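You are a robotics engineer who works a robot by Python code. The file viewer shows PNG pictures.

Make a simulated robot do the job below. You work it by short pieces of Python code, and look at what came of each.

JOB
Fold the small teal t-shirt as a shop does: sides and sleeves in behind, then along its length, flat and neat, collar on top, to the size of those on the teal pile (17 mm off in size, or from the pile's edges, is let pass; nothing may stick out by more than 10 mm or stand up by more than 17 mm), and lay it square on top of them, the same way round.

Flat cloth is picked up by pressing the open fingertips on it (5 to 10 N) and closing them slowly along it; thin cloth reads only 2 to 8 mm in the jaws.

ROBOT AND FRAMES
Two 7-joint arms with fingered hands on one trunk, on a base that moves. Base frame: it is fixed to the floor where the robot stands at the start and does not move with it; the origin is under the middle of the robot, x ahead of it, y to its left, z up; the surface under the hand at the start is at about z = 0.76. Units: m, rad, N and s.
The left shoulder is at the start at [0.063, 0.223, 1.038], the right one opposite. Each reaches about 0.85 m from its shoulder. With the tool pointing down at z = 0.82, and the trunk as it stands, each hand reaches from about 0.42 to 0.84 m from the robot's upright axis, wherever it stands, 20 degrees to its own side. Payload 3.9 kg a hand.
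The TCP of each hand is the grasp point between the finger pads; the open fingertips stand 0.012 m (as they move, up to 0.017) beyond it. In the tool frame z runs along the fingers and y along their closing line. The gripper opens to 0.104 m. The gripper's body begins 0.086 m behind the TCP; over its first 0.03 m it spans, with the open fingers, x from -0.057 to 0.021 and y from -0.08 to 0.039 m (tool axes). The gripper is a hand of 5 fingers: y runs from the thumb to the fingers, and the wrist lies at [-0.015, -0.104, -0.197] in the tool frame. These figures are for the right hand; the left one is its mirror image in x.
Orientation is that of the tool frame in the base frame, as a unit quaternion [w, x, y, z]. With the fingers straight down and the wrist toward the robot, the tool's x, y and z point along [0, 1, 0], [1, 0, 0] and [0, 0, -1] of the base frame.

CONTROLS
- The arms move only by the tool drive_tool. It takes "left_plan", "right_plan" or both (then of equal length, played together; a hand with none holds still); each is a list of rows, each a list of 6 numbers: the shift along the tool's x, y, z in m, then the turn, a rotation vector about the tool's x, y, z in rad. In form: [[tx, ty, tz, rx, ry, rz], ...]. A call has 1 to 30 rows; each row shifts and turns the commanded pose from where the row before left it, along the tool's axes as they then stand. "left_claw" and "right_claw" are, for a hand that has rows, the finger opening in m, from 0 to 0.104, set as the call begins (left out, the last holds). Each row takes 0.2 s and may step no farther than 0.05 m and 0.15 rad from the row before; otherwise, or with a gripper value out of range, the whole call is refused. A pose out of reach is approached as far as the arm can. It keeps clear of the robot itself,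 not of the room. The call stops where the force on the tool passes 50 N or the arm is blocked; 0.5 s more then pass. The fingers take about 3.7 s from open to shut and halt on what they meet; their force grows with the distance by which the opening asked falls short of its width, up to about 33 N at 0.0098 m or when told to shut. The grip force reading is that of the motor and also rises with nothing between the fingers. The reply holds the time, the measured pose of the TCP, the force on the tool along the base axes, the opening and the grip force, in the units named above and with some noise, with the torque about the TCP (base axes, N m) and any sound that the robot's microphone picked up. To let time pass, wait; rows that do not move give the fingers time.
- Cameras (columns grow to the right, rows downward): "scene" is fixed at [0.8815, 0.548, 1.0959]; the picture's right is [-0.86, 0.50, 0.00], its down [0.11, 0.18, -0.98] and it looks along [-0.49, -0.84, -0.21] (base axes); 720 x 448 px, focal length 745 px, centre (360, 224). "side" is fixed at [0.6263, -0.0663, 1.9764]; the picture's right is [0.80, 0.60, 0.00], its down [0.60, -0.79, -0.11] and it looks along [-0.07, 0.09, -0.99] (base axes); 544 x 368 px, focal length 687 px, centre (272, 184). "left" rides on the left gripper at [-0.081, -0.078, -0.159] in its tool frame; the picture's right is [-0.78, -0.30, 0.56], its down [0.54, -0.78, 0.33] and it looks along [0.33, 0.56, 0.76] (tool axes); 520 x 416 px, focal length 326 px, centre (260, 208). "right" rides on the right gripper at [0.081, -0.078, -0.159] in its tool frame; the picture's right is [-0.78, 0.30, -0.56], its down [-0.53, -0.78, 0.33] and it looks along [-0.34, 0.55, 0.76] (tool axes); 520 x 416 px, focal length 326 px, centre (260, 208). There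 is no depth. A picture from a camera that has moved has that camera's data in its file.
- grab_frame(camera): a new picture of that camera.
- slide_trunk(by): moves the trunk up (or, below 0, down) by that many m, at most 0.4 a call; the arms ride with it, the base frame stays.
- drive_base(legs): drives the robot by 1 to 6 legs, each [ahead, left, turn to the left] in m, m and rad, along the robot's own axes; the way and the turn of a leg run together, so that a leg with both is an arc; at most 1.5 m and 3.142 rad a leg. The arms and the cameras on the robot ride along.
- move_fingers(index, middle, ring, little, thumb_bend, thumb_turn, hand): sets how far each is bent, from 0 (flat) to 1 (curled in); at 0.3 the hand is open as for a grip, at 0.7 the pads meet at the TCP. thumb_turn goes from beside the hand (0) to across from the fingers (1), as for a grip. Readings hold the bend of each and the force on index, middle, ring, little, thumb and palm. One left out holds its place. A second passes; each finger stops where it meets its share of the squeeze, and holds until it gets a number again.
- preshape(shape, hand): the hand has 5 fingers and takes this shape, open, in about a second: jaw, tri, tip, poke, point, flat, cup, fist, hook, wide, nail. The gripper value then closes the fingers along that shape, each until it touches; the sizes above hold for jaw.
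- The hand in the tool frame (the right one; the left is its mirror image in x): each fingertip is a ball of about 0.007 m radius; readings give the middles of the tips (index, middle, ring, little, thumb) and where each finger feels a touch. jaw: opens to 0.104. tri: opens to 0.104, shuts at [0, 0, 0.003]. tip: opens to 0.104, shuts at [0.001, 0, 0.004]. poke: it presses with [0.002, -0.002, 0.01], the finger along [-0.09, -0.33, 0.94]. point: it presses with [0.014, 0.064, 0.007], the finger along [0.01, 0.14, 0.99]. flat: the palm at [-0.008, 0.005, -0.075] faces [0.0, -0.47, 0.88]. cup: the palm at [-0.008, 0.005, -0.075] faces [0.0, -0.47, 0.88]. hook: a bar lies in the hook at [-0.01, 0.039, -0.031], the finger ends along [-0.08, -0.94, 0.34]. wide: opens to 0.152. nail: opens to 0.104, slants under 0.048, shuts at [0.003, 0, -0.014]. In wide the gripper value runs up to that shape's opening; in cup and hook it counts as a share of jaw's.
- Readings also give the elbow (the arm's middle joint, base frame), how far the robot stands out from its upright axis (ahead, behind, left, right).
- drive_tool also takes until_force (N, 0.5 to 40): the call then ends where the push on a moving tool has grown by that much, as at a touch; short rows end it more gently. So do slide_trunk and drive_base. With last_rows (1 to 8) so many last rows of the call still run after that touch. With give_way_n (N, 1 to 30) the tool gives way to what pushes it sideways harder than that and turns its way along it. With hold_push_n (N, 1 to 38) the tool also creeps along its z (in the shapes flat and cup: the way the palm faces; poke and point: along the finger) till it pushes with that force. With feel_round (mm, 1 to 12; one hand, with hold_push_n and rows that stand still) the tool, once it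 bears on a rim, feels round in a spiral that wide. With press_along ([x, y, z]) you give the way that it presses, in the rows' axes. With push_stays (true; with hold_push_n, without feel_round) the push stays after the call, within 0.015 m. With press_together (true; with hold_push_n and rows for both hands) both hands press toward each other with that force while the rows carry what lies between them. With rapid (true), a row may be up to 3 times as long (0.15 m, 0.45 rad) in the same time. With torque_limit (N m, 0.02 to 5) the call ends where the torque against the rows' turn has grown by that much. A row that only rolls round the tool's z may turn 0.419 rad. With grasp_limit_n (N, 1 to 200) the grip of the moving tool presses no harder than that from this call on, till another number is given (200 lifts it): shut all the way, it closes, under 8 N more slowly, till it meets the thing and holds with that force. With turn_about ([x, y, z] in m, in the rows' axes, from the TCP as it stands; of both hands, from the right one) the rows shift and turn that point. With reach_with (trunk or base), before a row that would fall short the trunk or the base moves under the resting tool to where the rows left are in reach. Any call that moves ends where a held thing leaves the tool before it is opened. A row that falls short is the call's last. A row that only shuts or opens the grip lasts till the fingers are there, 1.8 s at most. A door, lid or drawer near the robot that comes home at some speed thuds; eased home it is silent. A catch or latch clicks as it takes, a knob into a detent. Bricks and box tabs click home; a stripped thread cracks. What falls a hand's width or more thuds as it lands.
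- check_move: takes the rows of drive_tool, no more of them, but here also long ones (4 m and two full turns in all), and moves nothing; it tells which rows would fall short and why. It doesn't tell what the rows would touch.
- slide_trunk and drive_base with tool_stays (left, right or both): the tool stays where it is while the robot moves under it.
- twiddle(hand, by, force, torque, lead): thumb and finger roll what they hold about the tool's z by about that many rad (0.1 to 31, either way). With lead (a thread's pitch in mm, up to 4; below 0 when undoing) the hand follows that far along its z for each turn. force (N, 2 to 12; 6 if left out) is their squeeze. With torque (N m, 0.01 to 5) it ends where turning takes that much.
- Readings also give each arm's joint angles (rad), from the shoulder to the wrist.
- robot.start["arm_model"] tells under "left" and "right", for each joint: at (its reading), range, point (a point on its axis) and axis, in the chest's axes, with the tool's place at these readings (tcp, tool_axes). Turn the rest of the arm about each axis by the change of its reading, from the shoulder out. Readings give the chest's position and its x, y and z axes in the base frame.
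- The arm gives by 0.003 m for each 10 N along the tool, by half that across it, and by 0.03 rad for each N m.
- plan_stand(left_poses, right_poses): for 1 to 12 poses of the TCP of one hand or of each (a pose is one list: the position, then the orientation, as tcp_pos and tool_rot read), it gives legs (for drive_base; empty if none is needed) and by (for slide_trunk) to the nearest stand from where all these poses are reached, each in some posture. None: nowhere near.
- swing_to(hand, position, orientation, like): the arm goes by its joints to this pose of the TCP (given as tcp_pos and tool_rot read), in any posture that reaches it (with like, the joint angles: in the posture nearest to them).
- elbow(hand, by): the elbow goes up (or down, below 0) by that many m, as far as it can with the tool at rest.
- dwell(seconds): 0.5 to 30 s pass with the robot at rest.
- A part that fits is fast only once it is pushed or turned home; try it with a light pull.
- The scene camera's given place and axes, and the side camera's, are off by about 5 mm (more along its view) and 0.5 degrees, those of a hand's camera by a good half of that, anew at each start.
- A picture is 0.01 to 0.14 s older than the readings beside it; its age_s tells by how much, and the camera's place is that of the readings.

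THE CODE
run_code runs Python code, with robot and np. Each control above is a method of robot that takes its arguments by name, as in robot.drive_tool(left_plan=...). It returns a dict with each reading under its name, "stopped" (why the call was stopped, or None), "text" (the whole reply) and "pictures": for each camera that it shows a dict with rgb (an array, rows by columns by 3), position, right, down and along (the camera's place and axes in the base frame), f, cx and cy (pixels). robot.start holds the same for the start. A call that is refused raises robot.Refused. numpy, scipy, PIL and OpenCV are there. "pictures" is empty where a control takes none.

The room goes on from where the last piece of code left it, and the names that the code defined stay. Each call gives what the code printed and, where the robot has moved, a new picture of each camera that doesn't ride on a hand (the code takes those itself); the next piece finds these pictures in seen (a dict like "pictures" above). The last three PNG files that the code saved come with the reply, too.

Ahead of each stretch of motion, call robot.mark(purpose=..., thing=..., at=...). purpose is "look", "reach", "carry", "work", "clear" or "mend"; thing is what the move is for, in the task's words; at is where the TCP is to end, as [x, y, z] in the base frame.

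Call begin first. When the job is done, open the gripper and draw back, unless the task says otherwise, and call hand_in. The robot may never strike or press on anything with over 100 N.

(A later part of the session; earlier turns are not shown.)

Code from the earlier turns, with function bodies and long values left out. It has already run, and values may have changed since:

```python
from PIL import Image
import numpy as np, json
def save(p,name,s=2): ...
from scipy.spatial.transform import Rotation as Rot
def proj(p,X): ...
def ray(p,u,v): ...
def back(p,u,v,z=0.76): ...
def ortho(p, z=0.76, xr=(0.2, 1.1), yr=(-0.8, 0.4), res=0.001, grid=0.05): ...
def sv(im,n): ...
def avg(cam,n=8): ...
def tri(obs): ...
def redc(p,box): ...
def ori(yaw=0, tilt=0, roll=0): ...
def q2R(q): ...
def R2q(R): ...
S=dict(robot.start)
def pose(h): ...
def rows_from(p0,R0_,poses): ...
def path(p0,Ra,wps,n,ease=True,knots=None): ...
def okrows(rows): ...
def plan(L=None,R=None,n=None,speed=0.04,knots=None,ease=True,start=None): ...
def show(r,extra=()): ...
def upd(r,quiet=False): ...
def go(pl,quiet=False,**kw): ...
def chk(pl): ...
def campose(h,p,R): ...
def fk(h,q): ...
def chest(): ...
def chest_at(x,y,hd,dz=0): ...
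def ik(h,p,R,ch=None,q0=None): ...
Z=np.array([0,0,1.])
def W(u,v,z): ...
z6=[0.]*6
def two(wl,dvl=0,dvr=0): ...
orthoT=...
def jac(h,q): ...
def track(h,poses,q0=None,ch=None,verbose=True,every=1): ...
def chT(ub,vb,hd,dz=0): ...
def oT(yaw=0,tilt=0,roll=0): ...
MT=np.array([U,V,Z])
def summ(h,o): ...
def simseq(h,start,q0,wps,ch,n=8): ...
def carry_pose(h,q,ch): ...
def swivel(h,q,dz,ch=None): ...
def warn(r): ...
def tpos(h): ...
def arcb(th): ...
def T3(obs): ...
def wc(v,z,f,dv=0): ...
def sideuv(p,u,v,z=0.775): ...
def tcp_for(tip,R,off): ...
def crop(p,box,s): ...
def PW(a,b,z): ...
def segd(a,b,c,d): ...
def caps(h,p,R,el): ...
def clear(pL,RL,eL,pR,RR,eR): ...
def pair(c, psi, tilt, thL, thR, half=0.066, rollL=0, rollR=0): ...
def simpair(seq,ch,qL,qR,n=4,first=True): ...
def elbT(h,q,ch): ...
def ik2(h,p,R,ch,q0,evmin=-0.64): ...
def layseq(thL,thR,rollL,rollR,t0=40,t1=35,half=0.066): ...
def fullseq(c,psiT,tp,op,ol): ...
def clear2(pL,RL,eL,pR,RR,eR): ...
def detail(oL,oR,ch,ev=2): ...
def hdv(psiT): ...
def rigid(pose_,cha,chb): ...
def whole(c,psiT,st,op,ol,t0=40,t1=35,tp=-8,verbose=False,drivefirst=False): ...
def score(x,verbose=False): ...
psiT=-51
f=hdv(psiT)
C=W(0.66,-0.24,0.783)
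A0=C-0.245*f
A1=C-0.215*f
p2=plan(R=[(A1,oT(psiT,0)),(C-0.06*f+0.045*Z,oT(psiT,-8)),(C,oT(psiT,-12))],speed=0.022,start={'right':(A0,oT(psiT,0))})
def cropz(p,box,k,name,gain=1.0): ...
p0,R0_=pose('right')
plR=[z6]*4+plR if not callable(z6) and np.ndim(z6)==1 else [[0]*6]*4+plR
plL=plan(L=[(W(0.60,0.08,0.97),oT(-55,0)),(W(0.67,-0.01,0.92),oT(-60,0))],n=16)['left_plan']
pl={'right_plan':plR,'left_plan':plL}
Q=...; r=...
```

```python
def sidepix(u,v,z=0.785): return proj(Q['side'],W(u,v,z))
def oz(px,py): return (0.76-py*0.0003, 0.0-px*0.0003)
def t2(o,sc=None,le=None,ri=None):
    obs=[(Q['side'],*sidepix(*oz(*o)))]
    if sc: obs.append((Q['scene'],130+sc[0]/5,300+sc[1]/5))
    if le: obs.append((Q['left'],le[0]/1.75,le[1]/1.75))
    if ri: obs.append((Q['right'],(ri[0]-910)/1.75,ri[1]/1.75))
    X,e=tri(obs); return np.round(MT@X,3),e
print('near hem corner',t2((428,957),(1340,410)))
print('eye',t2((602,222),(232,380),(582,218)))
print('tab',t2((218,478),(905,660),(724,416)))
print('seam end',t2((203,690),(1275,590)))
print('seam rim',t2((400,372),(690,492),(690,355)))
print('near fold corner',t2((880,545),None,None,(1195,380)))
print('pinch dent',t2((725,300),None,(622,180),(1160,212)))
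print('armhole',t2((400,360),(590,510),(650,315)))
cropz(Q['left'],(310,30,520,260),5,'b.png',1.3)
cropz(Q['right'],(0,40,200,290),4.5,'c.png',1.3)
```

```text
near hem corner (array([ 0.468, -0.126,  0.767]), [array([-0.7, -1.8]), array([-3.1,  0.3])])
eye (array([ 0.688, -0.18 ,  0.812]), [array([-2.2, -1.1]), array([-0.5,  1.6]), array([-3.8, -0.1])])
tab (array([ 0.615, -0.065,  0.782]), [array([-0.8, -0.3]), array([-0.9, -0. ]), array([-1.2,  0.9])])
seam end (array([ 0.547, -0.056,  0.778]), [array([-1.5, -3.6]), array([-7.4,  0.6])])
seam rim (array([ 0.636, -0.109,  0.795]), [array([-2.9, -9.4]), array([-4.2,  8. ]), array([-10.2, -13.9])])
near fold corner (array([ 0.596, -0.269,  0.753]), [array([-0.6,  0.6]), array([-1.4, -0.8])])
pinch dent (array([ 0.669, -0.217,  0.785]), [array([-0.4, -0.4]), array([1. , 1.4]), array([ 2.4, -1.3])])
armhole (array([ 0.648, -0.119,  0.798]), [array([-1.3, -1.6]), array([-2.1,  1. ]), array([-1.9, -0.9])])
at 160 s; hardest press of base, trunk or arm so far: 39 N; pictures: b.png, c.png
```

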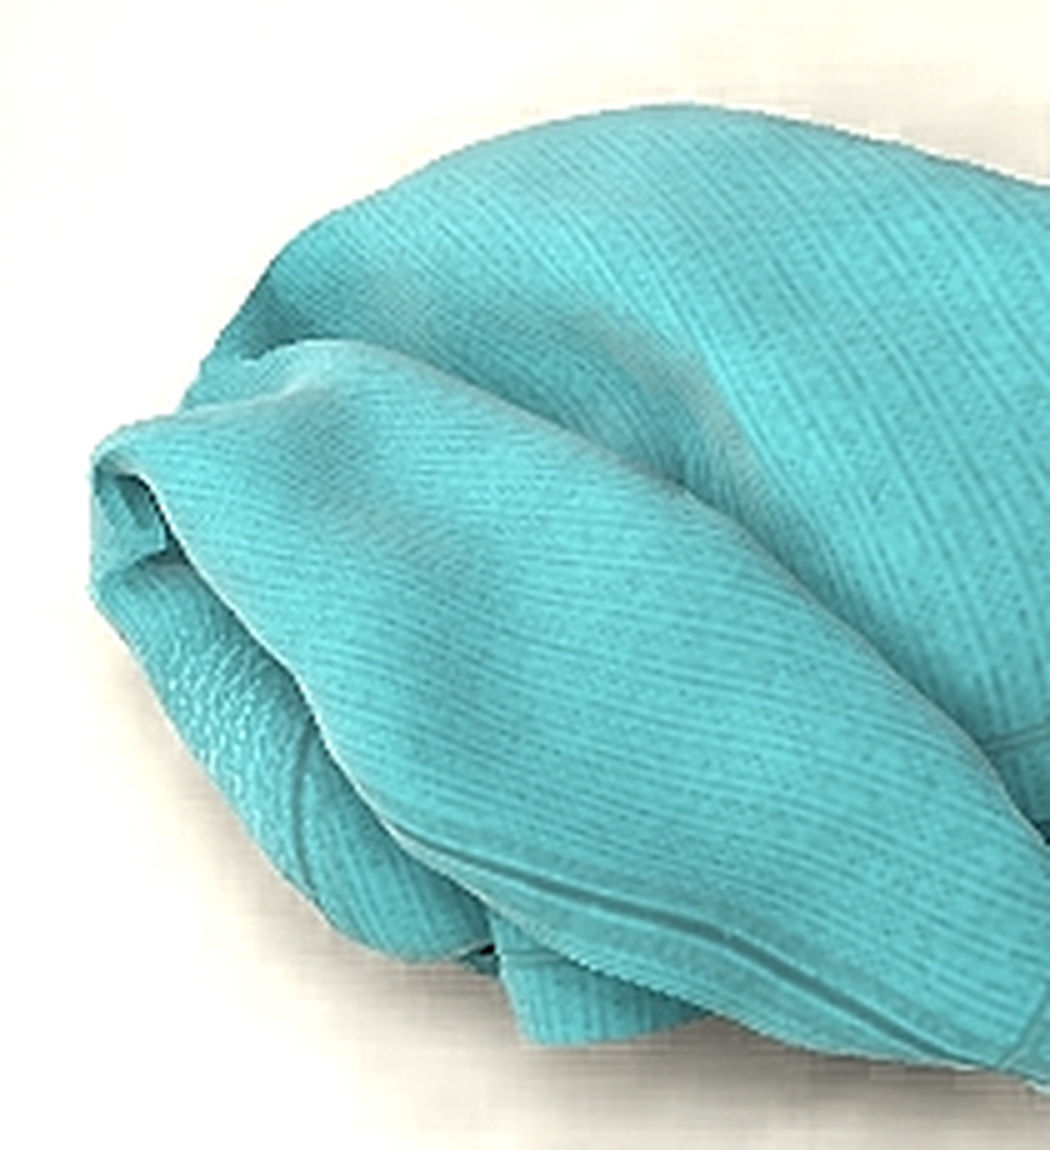

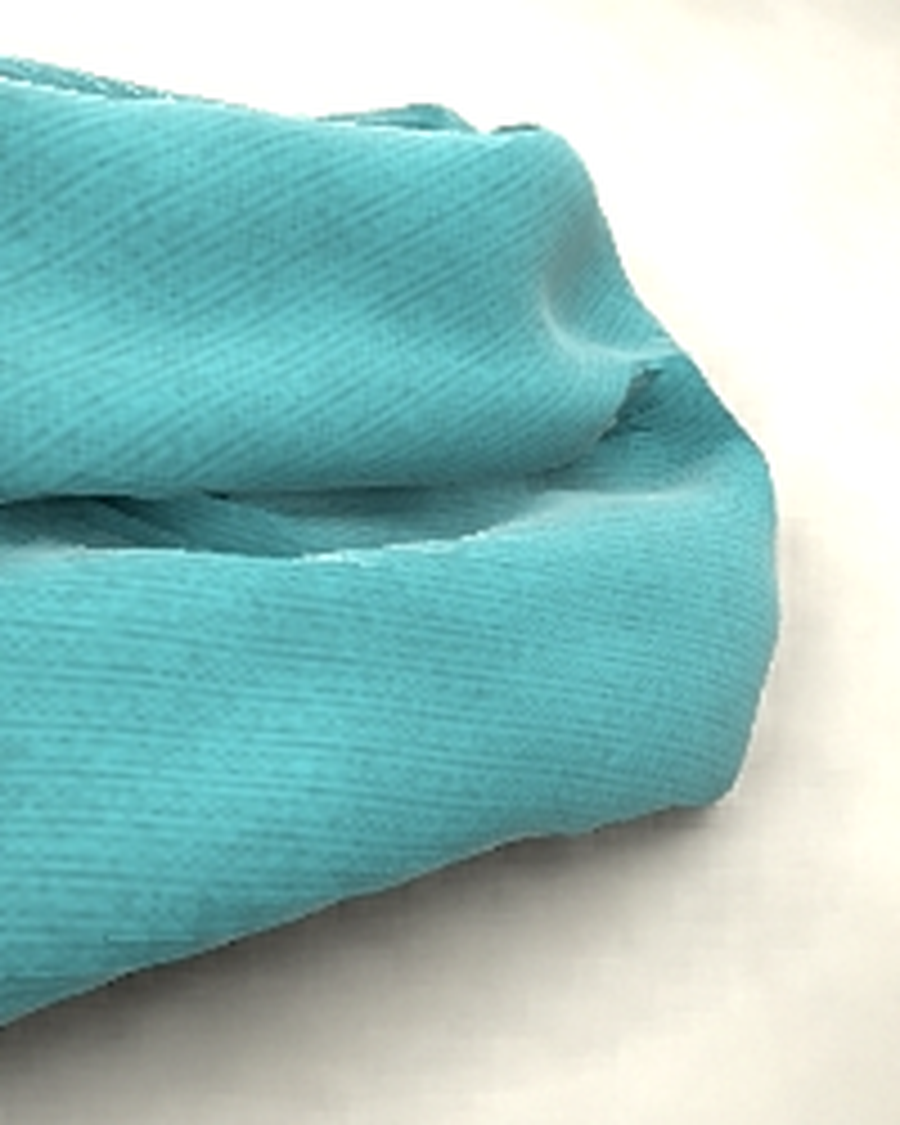

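```python
import linecache
ks=[k for k in linecache.cache if not str(k).endswith('.py')]
print(len(ks),ks[:3],ks[-3:])
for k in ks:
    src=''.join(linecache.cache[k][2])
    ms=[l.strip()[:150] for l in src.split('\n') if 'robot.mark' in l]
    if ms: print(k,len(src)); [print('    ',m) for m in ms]
```

```text
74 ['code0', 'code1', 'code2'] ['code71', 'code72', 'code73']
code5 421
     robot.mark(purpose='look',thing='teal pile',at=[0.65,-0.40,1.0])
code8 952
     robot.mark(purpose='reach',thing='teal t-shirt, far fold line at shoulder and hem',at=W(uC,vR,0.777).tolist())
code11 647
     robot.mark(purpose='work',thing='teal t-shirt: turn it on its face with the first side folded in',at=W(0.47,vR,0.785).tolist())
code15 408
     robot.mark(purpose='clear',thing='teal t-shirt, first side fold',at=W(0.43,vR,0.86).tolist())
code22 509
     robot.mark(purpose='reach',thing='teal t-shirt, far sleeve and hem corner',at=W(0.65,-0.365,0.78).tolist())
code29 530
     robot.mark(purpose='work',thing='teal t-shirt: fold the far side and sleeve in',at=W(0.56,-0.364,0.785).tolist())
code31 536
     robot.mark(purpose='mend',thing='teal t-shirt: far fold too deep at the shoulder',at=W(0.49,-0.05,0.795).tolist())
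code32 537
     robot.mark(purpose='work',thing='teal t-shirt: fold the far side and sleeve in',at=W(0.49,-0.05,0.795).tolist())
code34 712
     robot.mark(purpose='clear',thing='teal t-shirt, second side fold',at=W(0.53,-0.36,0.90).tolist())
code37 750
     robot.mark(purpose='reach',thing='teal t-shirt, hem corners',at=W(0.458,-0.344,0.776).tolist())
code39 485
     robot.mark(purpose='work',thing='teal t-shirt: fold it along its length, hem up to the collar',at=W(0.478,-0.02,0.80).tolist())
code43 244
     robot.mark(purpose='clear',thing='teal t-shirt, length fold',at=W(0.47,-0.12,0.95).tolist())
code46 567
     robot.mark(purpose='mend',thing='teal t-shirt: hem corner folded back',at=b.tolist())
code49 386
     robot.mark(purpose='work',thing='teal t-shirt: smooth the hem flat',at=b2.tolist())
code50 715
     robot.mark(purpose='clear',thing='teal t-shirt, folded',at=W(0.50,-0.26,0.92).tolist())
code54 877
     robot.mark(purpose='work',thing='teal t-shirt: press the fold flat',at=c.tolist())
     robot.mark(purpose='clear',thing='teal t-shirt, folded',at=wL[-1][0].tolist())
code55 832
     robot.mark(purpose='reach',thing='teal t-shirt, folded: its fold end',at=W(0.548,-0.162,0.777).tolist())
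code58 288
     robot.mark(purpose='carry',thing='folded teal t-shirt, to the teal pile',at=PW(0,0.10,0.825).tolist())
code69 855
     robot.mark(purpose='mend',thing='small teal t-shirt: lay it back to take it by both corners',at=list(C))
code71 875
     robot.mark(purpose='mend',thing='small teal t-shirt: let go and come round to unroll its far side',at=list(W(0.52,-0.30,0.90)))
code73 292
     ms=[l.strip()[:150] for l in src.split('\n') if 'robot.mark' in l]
at 160 s; hardest press of base, trunk or arm so far: 39 N; pictures: none, as the robot has not moved
```

```python
def mk(c0,ax):
    f=hdv(ax); l=hdv(ax+90); c=W(*c0,0)
    return lambda s,t,z: c+s*f+t*l+z*Z
def spin(R,ax,deg):   # turn about the strip's cross axis; deg>0: fingertips swing toward the strip's heading
    return Rot.from_rotvec(-np.radians(deg)*hdv(ax+90))*R
def simtwo(wL,wR,ch=None,qL=None,qR=None,sL=None,sR=None,n=3,tag=''):
    ch=ch or chest()
    oL,pL,qL=simseq('left',sL or pose('left'),np.array(S['left_joint angles']) if qL is None else qL,wL,ch,n)
    oR,pR,qR=simseq('right',sR or pose('right'),np.array(S['right_joint angles']) if qR is None else qR,wR,ch,n)
    cs=[clear2(*carry_pose('left',a[0],ch),a[2][3],*carry_pose('right',b[0],ch),b[2][3]) for a,b in zip(oL,oR)]
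    k=int(np.argmin([c[0] for c in cs]))
    print(tag,'cl %.3f %s %s'%cs[k],'at',k,'\n    ',summ('left',oL),np.round(qL,1),'\n    ',summ('right',oR),np.round(qR,1))
    return dict(qL=qL,qR=qR,sL=pL,sR=pR)
for ax,c0 in [(-70,(0.545,0.035)),(-78,(0.56,0.04))]:
  G=mk(c0,ax)
  for yL,yR in [(ax+12,ax+110),(ax+12,ax+150)]:
    RL=oT(yL,0); RR=oT(yR,0)
    wL=[(G(-0.042,0,0.86),RL),(G(-0.042,0,0.777),RL),(G(0.07,0.04,0.88),RL),(G(0.19,0.12,0.93),RL),(G(0.40,0.14,0.80),RL),(G(0.40,0.085,0.84),RL),(G(0.40,0.03,0.79),RL),(G(0.40,0.068,0.78),RL),(G(0.2,0.068,0.92),spin(RL,ax,15)),(G(0.01,0.068,0.80),spin(RL,ax,35))]
    wR=[(G(-0.028,-0.09,0.86),RR),(G(-0.028,-0.09,0.777),RR),(G(0.07,-0.08,0.88),RR),(G(0.19,-0.07,0.93),RR)]+[(G(0.40,-0.07,0.79),RR)]*4+[(G(0.2,-0.07,0.92),spin(RR,ax,10)),(G(0.01,-0.07,0.80),spin(RR,ax,25))]
    st=simtwo(wL,wR,tag=str((ax,yL,yR)))
    C_=G(0.19,0,0.777); pp=[pair(C_+dz*Z,7+ax,t,18,24,0.066,8,15) for dz,t in [(0.07,-8),(0,-8),(0.12,10),(0.28,30)]]
    simtwo([p[0] for p in pp],[p[1] for p in pp],tag='   pick',**st)
```

```text
(-70, -58, 40) cl 0.010 hand fing at 5 
     l err 0.064 minmargin j2 0.05 q4min 0.30 elb zmin 0.970 (u 0.28) v[-0.05,0.39] [ 1.2  1.2 -1.3  1.8  2.6 -0.5 -1.3] 
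     r err 0.000 minmargin j2 0.09 q4min 1.77 elb zmin 1.083 (u 0.34) v[-0.64,-0.25] [ 2.2 -0.3 -2.   1.8  1.3 -1.3  1.3]
   pick cl 0.025 cam cam at 4 
     l err 0.000 minmargin j5 0.36 q4min 1.06 elb zmin 1.002 (u 0.36) v[0.15,0.34] [ 1.9  0.5 -1.3  1.1  2.5 -1.2 -0.9] 
     r err 0.000 minmargin j6 0.07 q4min 1.92 elb zmin 1.119 (u 0.48) v[-0.44,-0.30] [ 2.6  0.  -1.8  2.   1.4 -1.9  2.5]
(-70, -58, 80) cl 0.004 hand fing at 2 
     l err 0.064 minmargin j2 0.05 q4min 0.30 elb zmin 0.970 (u 0.28) v[-0.05,0.39] [ 1.2  1.2 -1.3  1.8  2.6 -0.5 -1.3] 
     r err 0.000 minmargin j4 0.14 q4min 1.62 elb zmin 1.046 (u 0.36) v[-0.63,-0.29] [ 2.2 -0.2 -2.   1.7  1.6 -0.9  0.4]
   pick cl 0.025 cam cam at 4 
     l err 0.000 minmargin j5 0.36 q4min 1.06 elb zmin 1.002 (u 0.36) v[0.15,0.34] [ 1.9  0.5 -1.3  1.1  2.5 -1.2 -0.9] 
     r err 0.000 minmargin j7 0.11 q4min 1.92 elb zmin 1.166 (u 0.47) v[-0.41,-0.34] [ 2.8 -0.  -2.   2.   1.6 -1.7  2.5]
(-78, -66, 32) cl 0.010 hand fing at 4 
     l err 0.063 minmargin j2 0.01 q4min 0.25 elb zmin 0.955 (u 0.31) v[-0.06,0.38] [ 1.2  1.1 -1.2  1.6  2.6 -0.7 -1.3] 
     r err 0.000 minmargin j2 0.04 q4min 1.63 elb zmin 1.080 (u 0.31) v[-0.66,-0.23] [ 2.1 -0.4 -1.9  1.6  1.3 -1.3  1.4]
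   pick cl 0.025 cam cam at 5 
     l err 0.000 minmargin j5 0.36 q4min 0.97 elb zmin 0.986 (u 0.38) v[0.14,0.32] [ 1.8  0.4 -1.2  1.   2.5 -1.4 -1. ] 
     r err 0.000 minmargin j6 0.02 q4min 1.82 elb zmin 1.116 (u 0.48) v[-0.42,-0.29] [ 2.7 -0.1 -1.8  1.9  1.6 -2.   2.6]
(-78, -66, 72) cl 0.004 hand fing at 4 
     l err 0.063 minmargin j2 0.01 q4min 0.25 elb zmin 0.955 (u 0.31) v[-0.06,0.38] [ 1.2  1.1 -1.2  1.6  2.6 -0.7 -1.3] 
     r err 0.000 minmargin j4 0.16 q4min 1.60 elb zmin 1.054 (u 0.32) v[-0.65,-0.27] [ 2.1 -0.2 -2.   1.6  1.6 -1.   0.5]
   pick cl 0.025 cam cam at 5 
     l err 0.000 minmargin j5 0.36 q4min 0.97 elb zmin 0.986 (u 0.38) v[0.14,0.32] [ 1.8  0.4 -1.2  1.   2.5 -1.4 -1. ] 
     r err 0.000 minmargin j7 0.01 q4min 1.86 elb zmin 1.123 (u 0.48) v[-0.40,-0.32] [ 2.7 -0.1 -1.9  1.9  1.6 -1.9  2.6]
at 160 s; hardest press of base, trunk or arm so far: 39 N; pictures: none, as the robot has not moved
```

```python
a=W(0.595,-0.172,0.780); Ra=oT(-50,0); b=W(0.542,-0.041,0.778); Rb=oT(-65,0)
wL=[(W(0.625,-0.12,0.895),oT(-53,0)),(a+0.055*Z,Ra),(a,Ra)]
oL,_,_=simseq('left',pose('left'),np.array(S['left_joint angles']),wL+[(b,Rb)],chest(),3); print(summ('left',oL))
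pR,RR=pose('right'); eR=np.array(S['right_elbow'])
print(min(clear2(*carry_pose('left',o[0],chest()),o[2][3],pR,RR,eR) for o in oL))
pl=plan(L=wL,speed=0.022,knots=[0,0.42,0.68,1]); print(len(pl['left_plan'])); r=chk(pl)
if 'every row' in r['text']:
    robot.mark(purpose='mend',thing='small teal t-shirt: slide it back to make room to reopen the fold',at=list(b))
    r=go(pl,left_claw=0.10); warn(r)
    Q={c:avg(c,4) for c in ['scene','side','left','right']}
    cropz(Q['scene'],(130,300,420,448),5,'a.png',1.4)
    Image.fromarray(np.hstack([Q['left']['rgb'],Q['right']['rgb']])).resize((1820,728),Image.LANCZOS).save('h.png')
```

```text
l err 0.000 minmargin j4 0.43 q4min 1.67 elb zmin 0.944 (u 0.45) v[0.20,0.33]
(np.float64(0.025546291915638075), 'cam', 'cam')
19
every row is in reach
left fingertips at the last pose, as now bent (base frame): [[0.624, -0.118, 0.777], [0.635, -0.106, 0.777], [0.647, -0.095, 0.781], [0.659, -0.084, 0.793], [0.595, -0.083, 0.778]]
stopped None; time 164.1; 
left [0.6115, -0.0989, 0.7812] ypr [-42.8  -0.1   0. ] F [-0.4, 0.4, 3.0] gap 0.0969 grip 0.1 ff [0.1, 0.0, 0.0, 0.0, 0.0, 0.0] elb [0.425, 0.26, 0.944]
right [0.5534, -0.2348, 0.8996] ypr [-3.1 -0.   0.2] F [0.4, -0.1, 0.4] gap 0.0308 grip 0.0 ff [0.1, 0.0, 0.0, 0.0, 0.1, 0.1] elb [0.437, -0.539, 1.165]
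at 164 s; hardest press of base, trunk or arm so far: 39 N; pictures: scene, side, a.png, h.png
```

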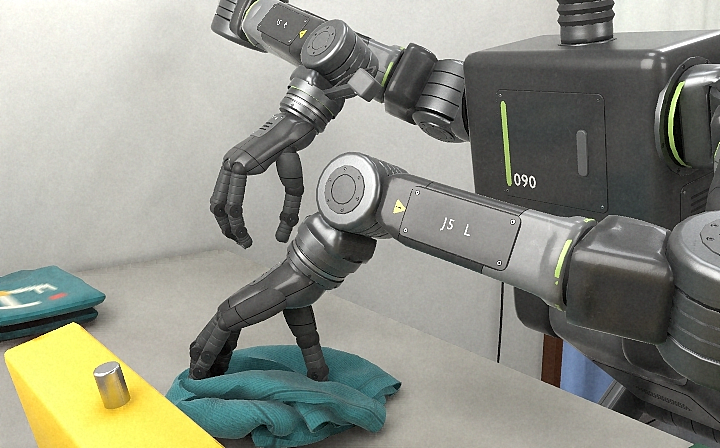

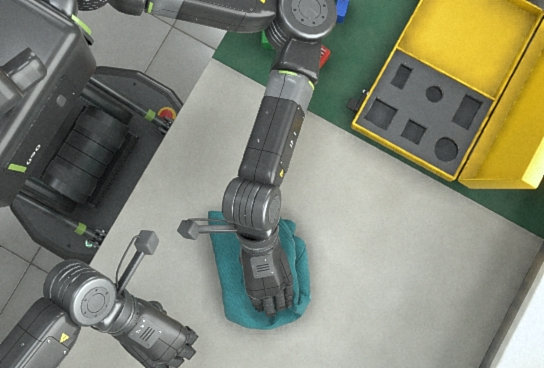

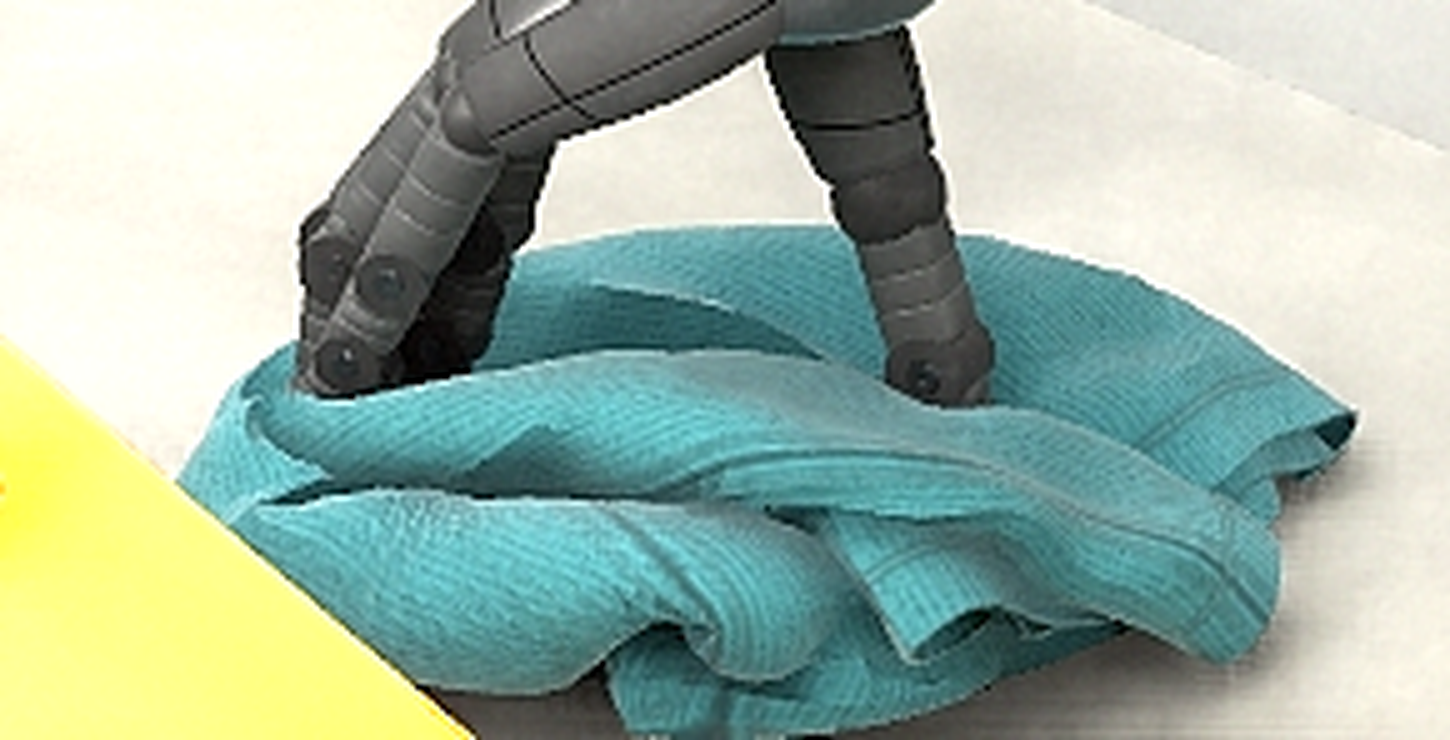

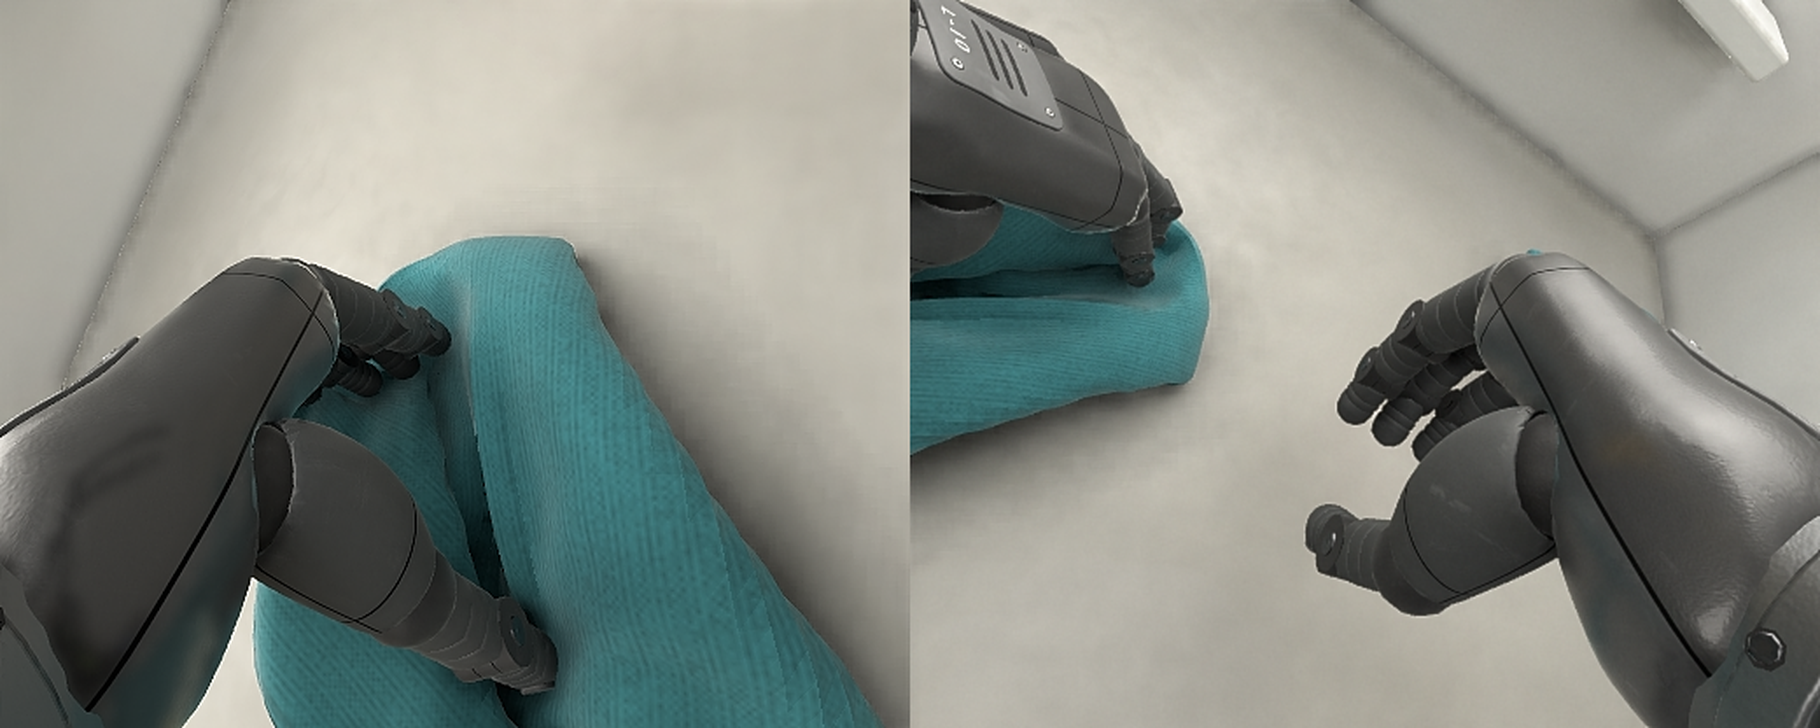

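```python
a[2]=0.780; b[2]=0.780; m=a+0.4*(b-a); Rm=oT(-56,0)
pl=plan(L=[(m,Rm)],speed=0.012); r=chk(pl)
if 'every row' in r['text']:
    r=go(pl); warn(r)
    Q={c:avg(c,4) for c in ['scene','side','left','right']}
    cropz(Q['scene'],(170,300,460,448),5,'a.png',1.4)
    Image.fromarray(np.hstack([Q['left']['rgb'],Q['right']['rgb']])).resize((1820,728),Image.LANCZOS).save('h.png')
```

```text
every row is in reach
left fingertips at the last pose, as now bent (base frame): [[0.617, -0.095, 0.777], [0.63, -0.084, 0.776], [0.643, -0.073, 0.78], [0.654, -0.063, 0.798], [0.546, -0.005, 0.777]]
stopped None; time 165.9; 
left [0.5841, -0.0478, 0.7802] ypr [-49.   -0.1   0. ] F [0.3, -0.3, 1.9] gap 0.0914 grip 0.0 ff [0.0, 0.1, 0.1, 0.0, 0.1, 0.0] elb [0.391, 0.311, 0.951]
right [0.5534, -0.2346, 0.8996] ypr [-3.1 -0.   0.2] F [0.4, -0.2, 0.6] gap 0.0308 grip 0.0 ff [0.1, 0.0, 0.0, 0.0, 0.1, 0.1] elb [0.437, -0.539, 1.165]
at 167 s; hardest press of base, trunk or arm so far: 39 N; pictures: scene, side, a.png, h.png
```

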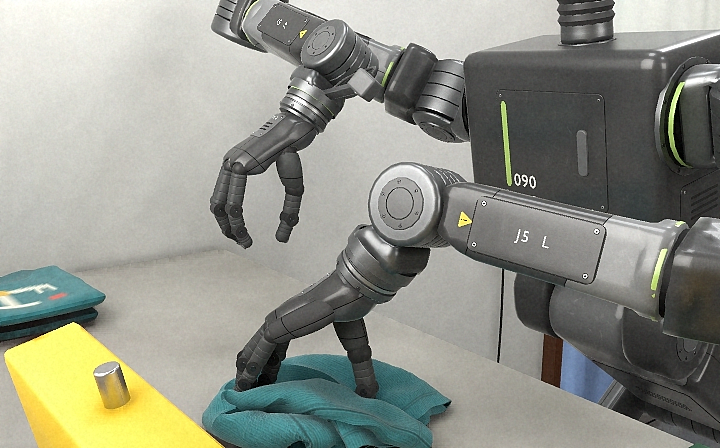

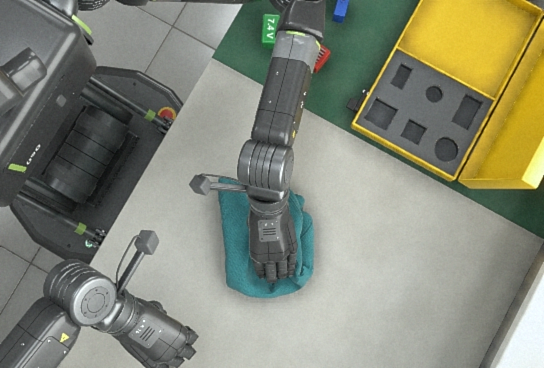

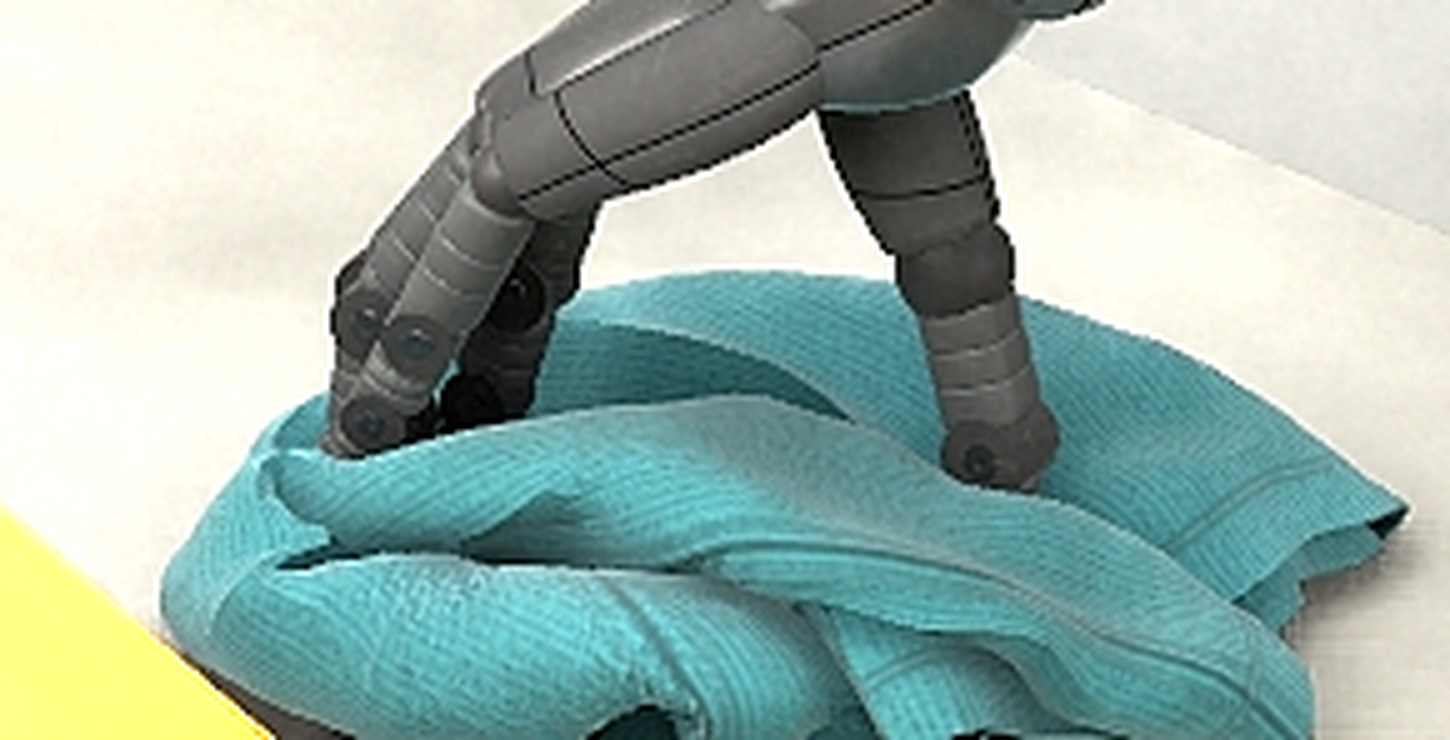

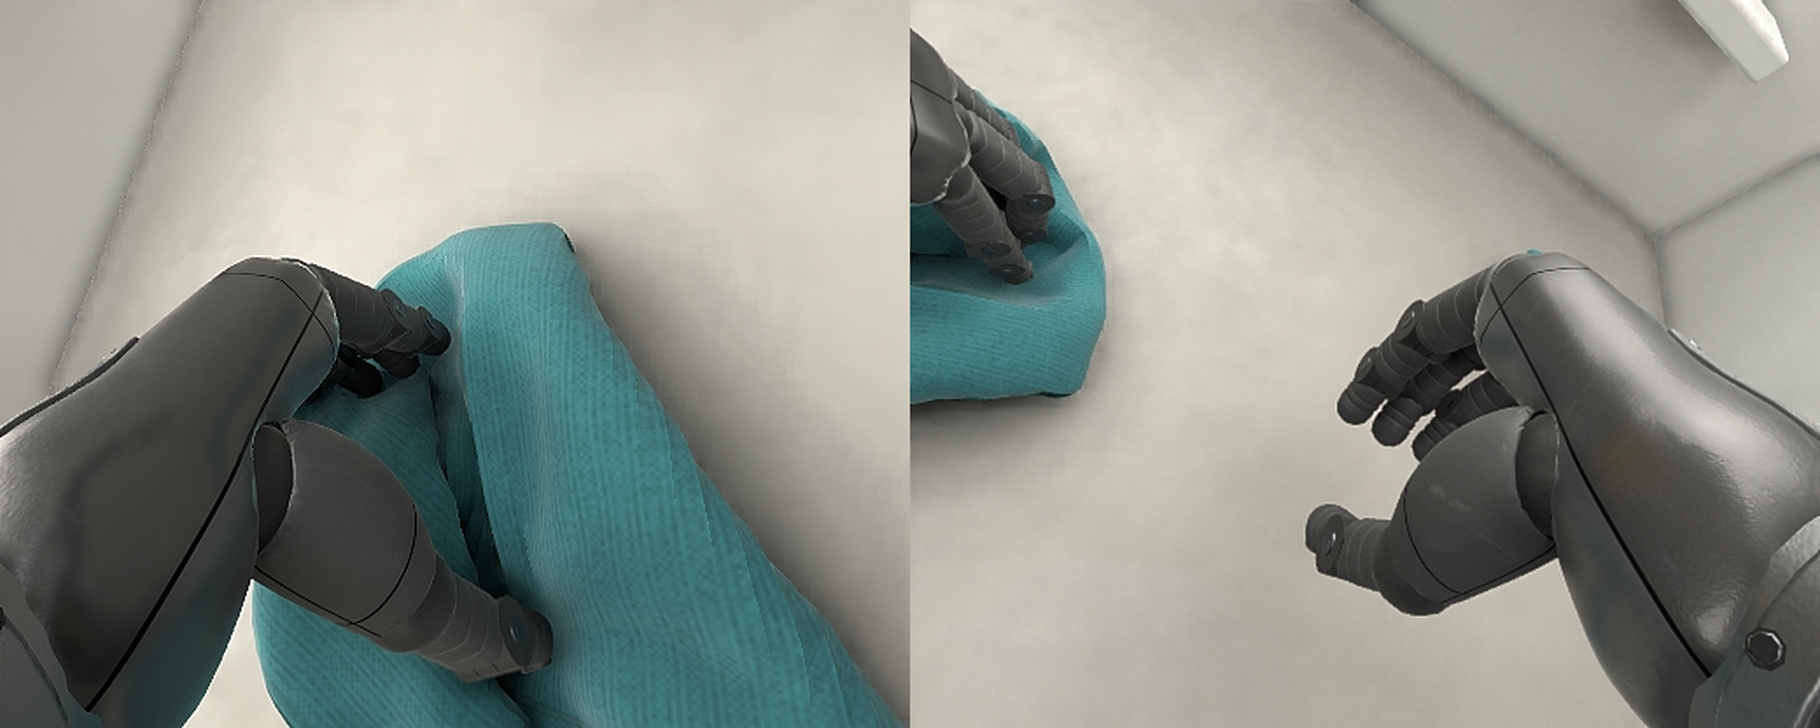

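```python
pl=plan(L=[(b,Rb)],speed=0.013); r=chk(pl)
if 'every row' in r['text']:
    r=go(pl); warn(r)
    wL=[(b+0.06*Z,Rb),(W(0.57,0.04,0.885),oT(-62,0)),(W(0.585,0.11,0.89),oT(-58,0))]
    wR=[(W(0.50,-0.26,0.90),oT(0,0)),(W(0.47,-0.18,0.90),oT(20,0)),(W(0.445,-0.09,0.89),oT(38,0))]
    simtwo(wL,wR)
    pl=plan(L=wL,R=wR,speed=0.03,knots=[0,0.3,0.68,1]); r=chk(pl)
    if 'every row' in r['text'] and not S['stopped']:
        robot.mark(purpose='mend',thing='small teal t-shirt: take the hem to reopen the length fold',at=list(W(0.45,0.03,0.777)))
        r=go(pl); warn(r)
    Q={c:avg(c,6) for c in ['scene','side','left','right']}
    sv(orthoT(Q['side'],z=0.775,ur=(0.38,0.70),vr=(-0.18,0.14),res=0.0003),'o1.png')
    Image.fromarray(np.hstack([Q['left']['rgb'],Q['right']['rgb']])).resize((1820,728),Image.LANCZOS).save('h.png')
```

```text
every row is in reach
left fingertips at the last pose, as now bent (base frame): [[0.569, -0.027, 0.776], [0.583, -0.018, 0.775], [0.597, -0.009, 0.779], [0.609, 0.0, 0.797], [0.515, 0.069, 0.775]]
stopped None; time 168.8; 
left [0.5437, 0.0248, 0.7803] ypr [-58.    0.    0.1] F [0.3, -0.5, 2.6] gap 0.0948 grip 0.1 ff [0.0, 0.0, 0.1, 0.1, 0.0, 0.1] elb [0.327, 0.37, 0.964]
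right [0.5534, -0.2343, 0.8997] ypr [-3.1 -0.   0.2] F [0.4, -0.3, 0.3] gap 0.0308 grip 0.2 ff [0.1, 0.0, 0.0, 0.0, 0.0, 0.0] elb [0.437, -0.539, 1.165]
 cl 0.129 cam cam at 2 
     l err 0.000 minmargin j4 0.41 q4min 1.90 elb zmin 0.971 (u 0.37) v[0.33,0.38] [ 1.5  1.2 -1.1  1.9  1.8 -1.2 -0.3] 
     r err 0.000 minmargin j4 0.07 q4min 2.31 elb zmin 1.167 (u 0.37) v[-0.58,-0.44] [ 2.2  0.3 -1.8  2.3  1.2 -1.1  1.5]
every row is in reach
left fingertips at the last pose, as now bent (base frame): [[0.598, 0.133, 0.885], [0.612, 0.143, 0.884], [0.625, 0.154, 0.888], [0.636, 0.164, 0.906], [0.533, 0.222, 0.885]]
right fingertips at the last pose, as now bent (base frame): [[0.463, -0.015, 0.886], [0.475, -0.027, 0.886], [0.487, -0.039, 0.89], [0.499, -0.049, 0.902], [0.436, -0.052, 0.887]]
stopped None; time 172.5; 
left [0.5675, 0.1808, 0.8881] ypr [-51.4   0.1  -0.1] F [0.1, 0.4, -0.2] gap 0.0983 grip 0.1 ff [0.0, 0.0, 0.1, 0.0, 0.0, 0.0] elb [0.255, 0.414, 1.015]
right [0.4517, -0.0352, 0.8904] ypr [45.  -0.1  0.1] F [0.3, 0.3, 0.6] gap 0.0308 grip 0.0 ff [0.0, 0.0, 0.0, 0.0, 0.0, 0.0] elb [0.5, -0.387, 1.181]
at 173 s; hardest press of base, trunk or arm so far: 39 N; pictures: scene, side, o1.png, h.png
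```

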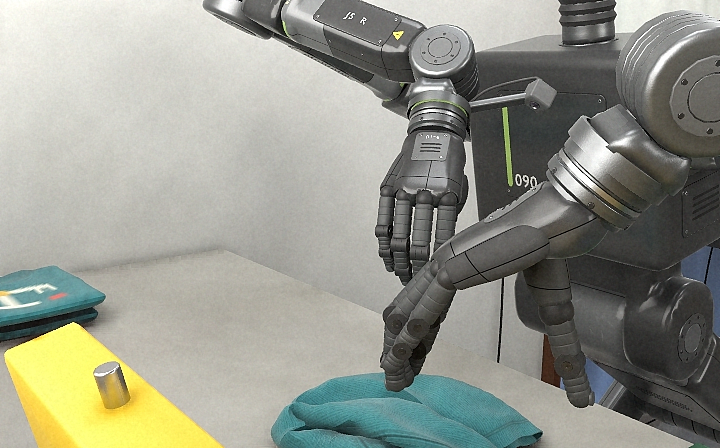

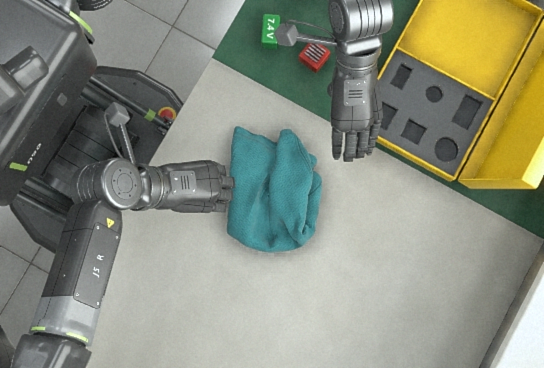

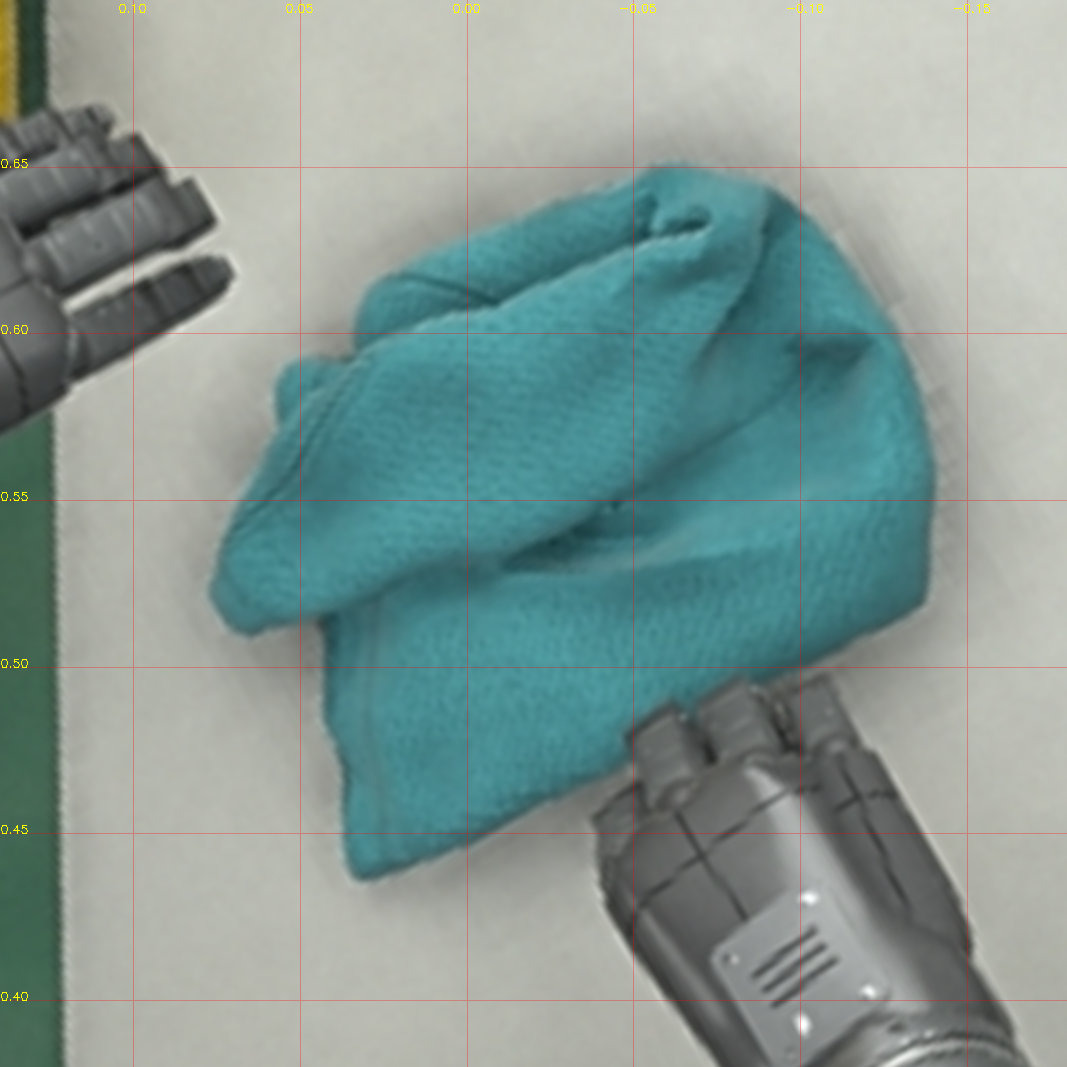

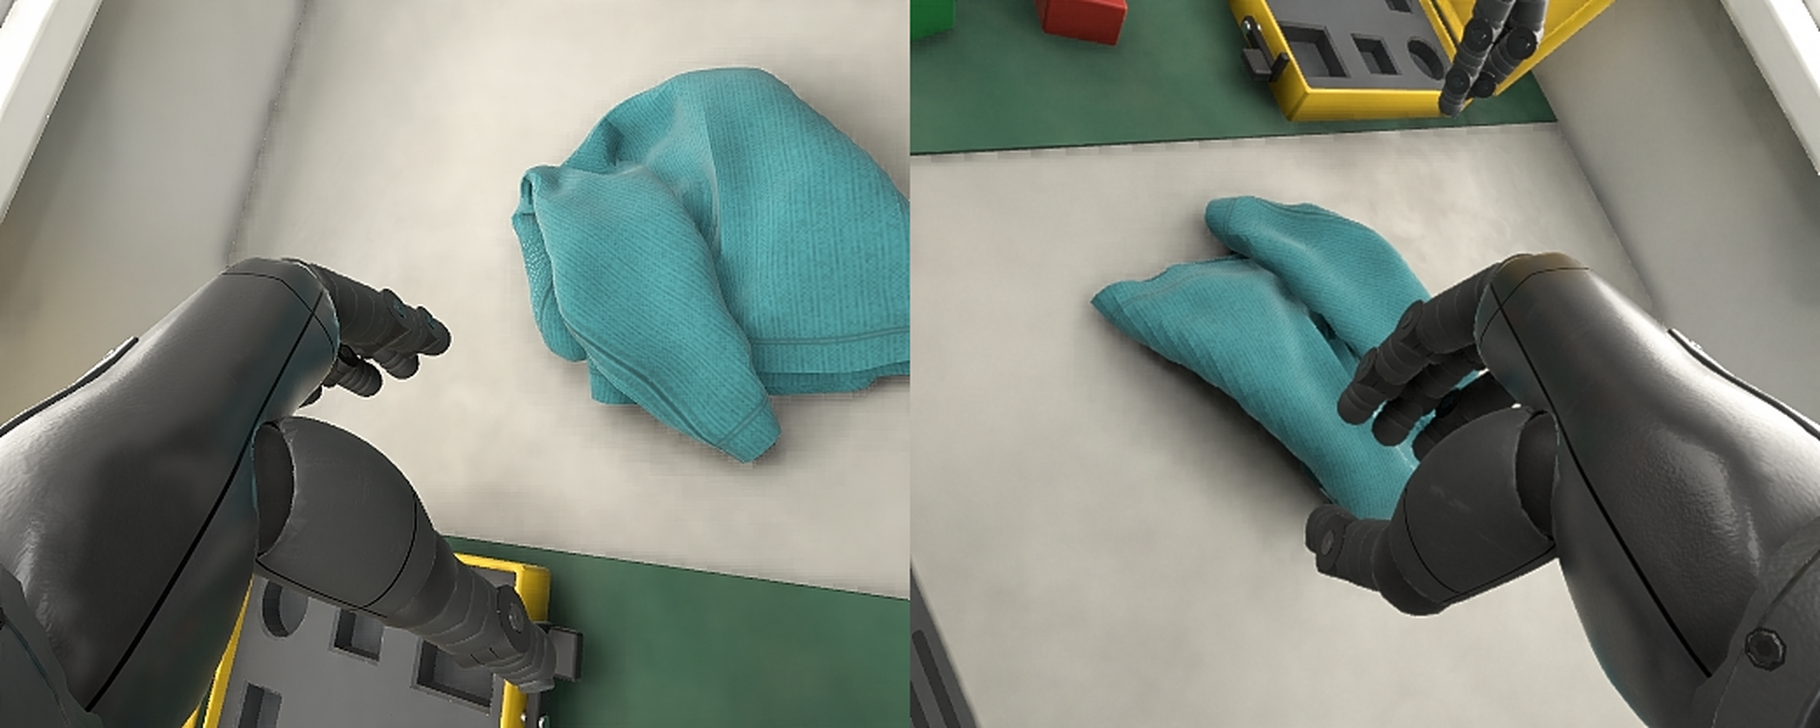

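```python
RLg=oT(-68,2); gL=W(0.529,0.073,0.779)
wL=[(W(0.548,0.088,0.865),oT(-64,0)),(gL+0.035*Z,RLg),(gL,RLg)]
oL,_,_=simseq('left',pose('left'),np.array(S['left_joint angles']),wL,chest(),3); print(summ('left',oL))
pR,RR=pose('right'); print(min(clear2(*carry_pose('left',o[0],chest()),o[2][3],pR,RR,np.array(S['right_elbow'])) for o in oL))
pl=plan(L=wL,n=16,knots=[0,0.42,0.78,1]); r=chk(pl)
if 'every row' in r['text']:
    r=go(pl,left_claw=0.025); warn(r)
    r=go({'left_plan':[z6]*6},hold_push_n=6); warn(r)
    Q={c:avg(c,4) for c in ['left','right']}
    cropz(Q['left'],(200,150,440,350),5,'b.png',1.2); cropz(Q['right'],(80,40,340,240),4.5,'c.png',1.2)
```

```text
l err 0.000 minmargin j4 0.42 q4min 1.94 elb zmin 0.987 (u 0.28) v[0.38,0.39]
(np.float64(0.12088033879008928), 'fing', 'fing')
every row is in reach
left fingertips at the last pose, as now bent (base frame): [[0.539, 0.084, 0.778], [0.554, 0.092, 0.777], [0.569, 0.101, 0.781], [0.581, 0.109, 0.799], [0.488, 0.187, 0.774]]
stopped None; time 176.1; 
left [0.5165, 0.136, 0.779] ypr [-60.8   2.3   0.2] F [0.1, 0.6, 0.5] gap 0.0259 grip 0.0 ff [0.0, 0.0, 0.0, 0.1, 0.0, 0.0] elb [0.229, 0.418, 0.99]
right [0.4516, -0.0352, 0.8905] ypr [45.  -0.3  0. ] F [0.4, 0.3, 0.5] gap 0.0308 grip 0.0 ff [0.0, 0.1, 0.1, 0.0, 0.0, 0.1] elb [0.5, -0.387, 1.181]
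stopped None; time 177.5; 
left [0.5167, 0.1357, 0.7751] ypr [-60.8   2.6   0.3] F [-0.3, 0.1, 6.7] gap 0.0248 grip 0.1 ff [0.1, 0.0, 0.0, 0.0, 0.0, 0.0] elb [0.228, 0.418, 0.989]
right [0.4513, -0.0353, 0.8905] ypr [45.  -0.3  0. ] F [0.4, 0.2, 0.7] gap 0.0308 grip 0.0 ff [0.0, 0.1, 0.1, 0.0, 0.0, 0.0] elb [0.5, -0.387, 1.181]
at 178 s; hardest press of base, trunk or arm so far: 39 N; pictures: scene, side, b.png, c.png
```

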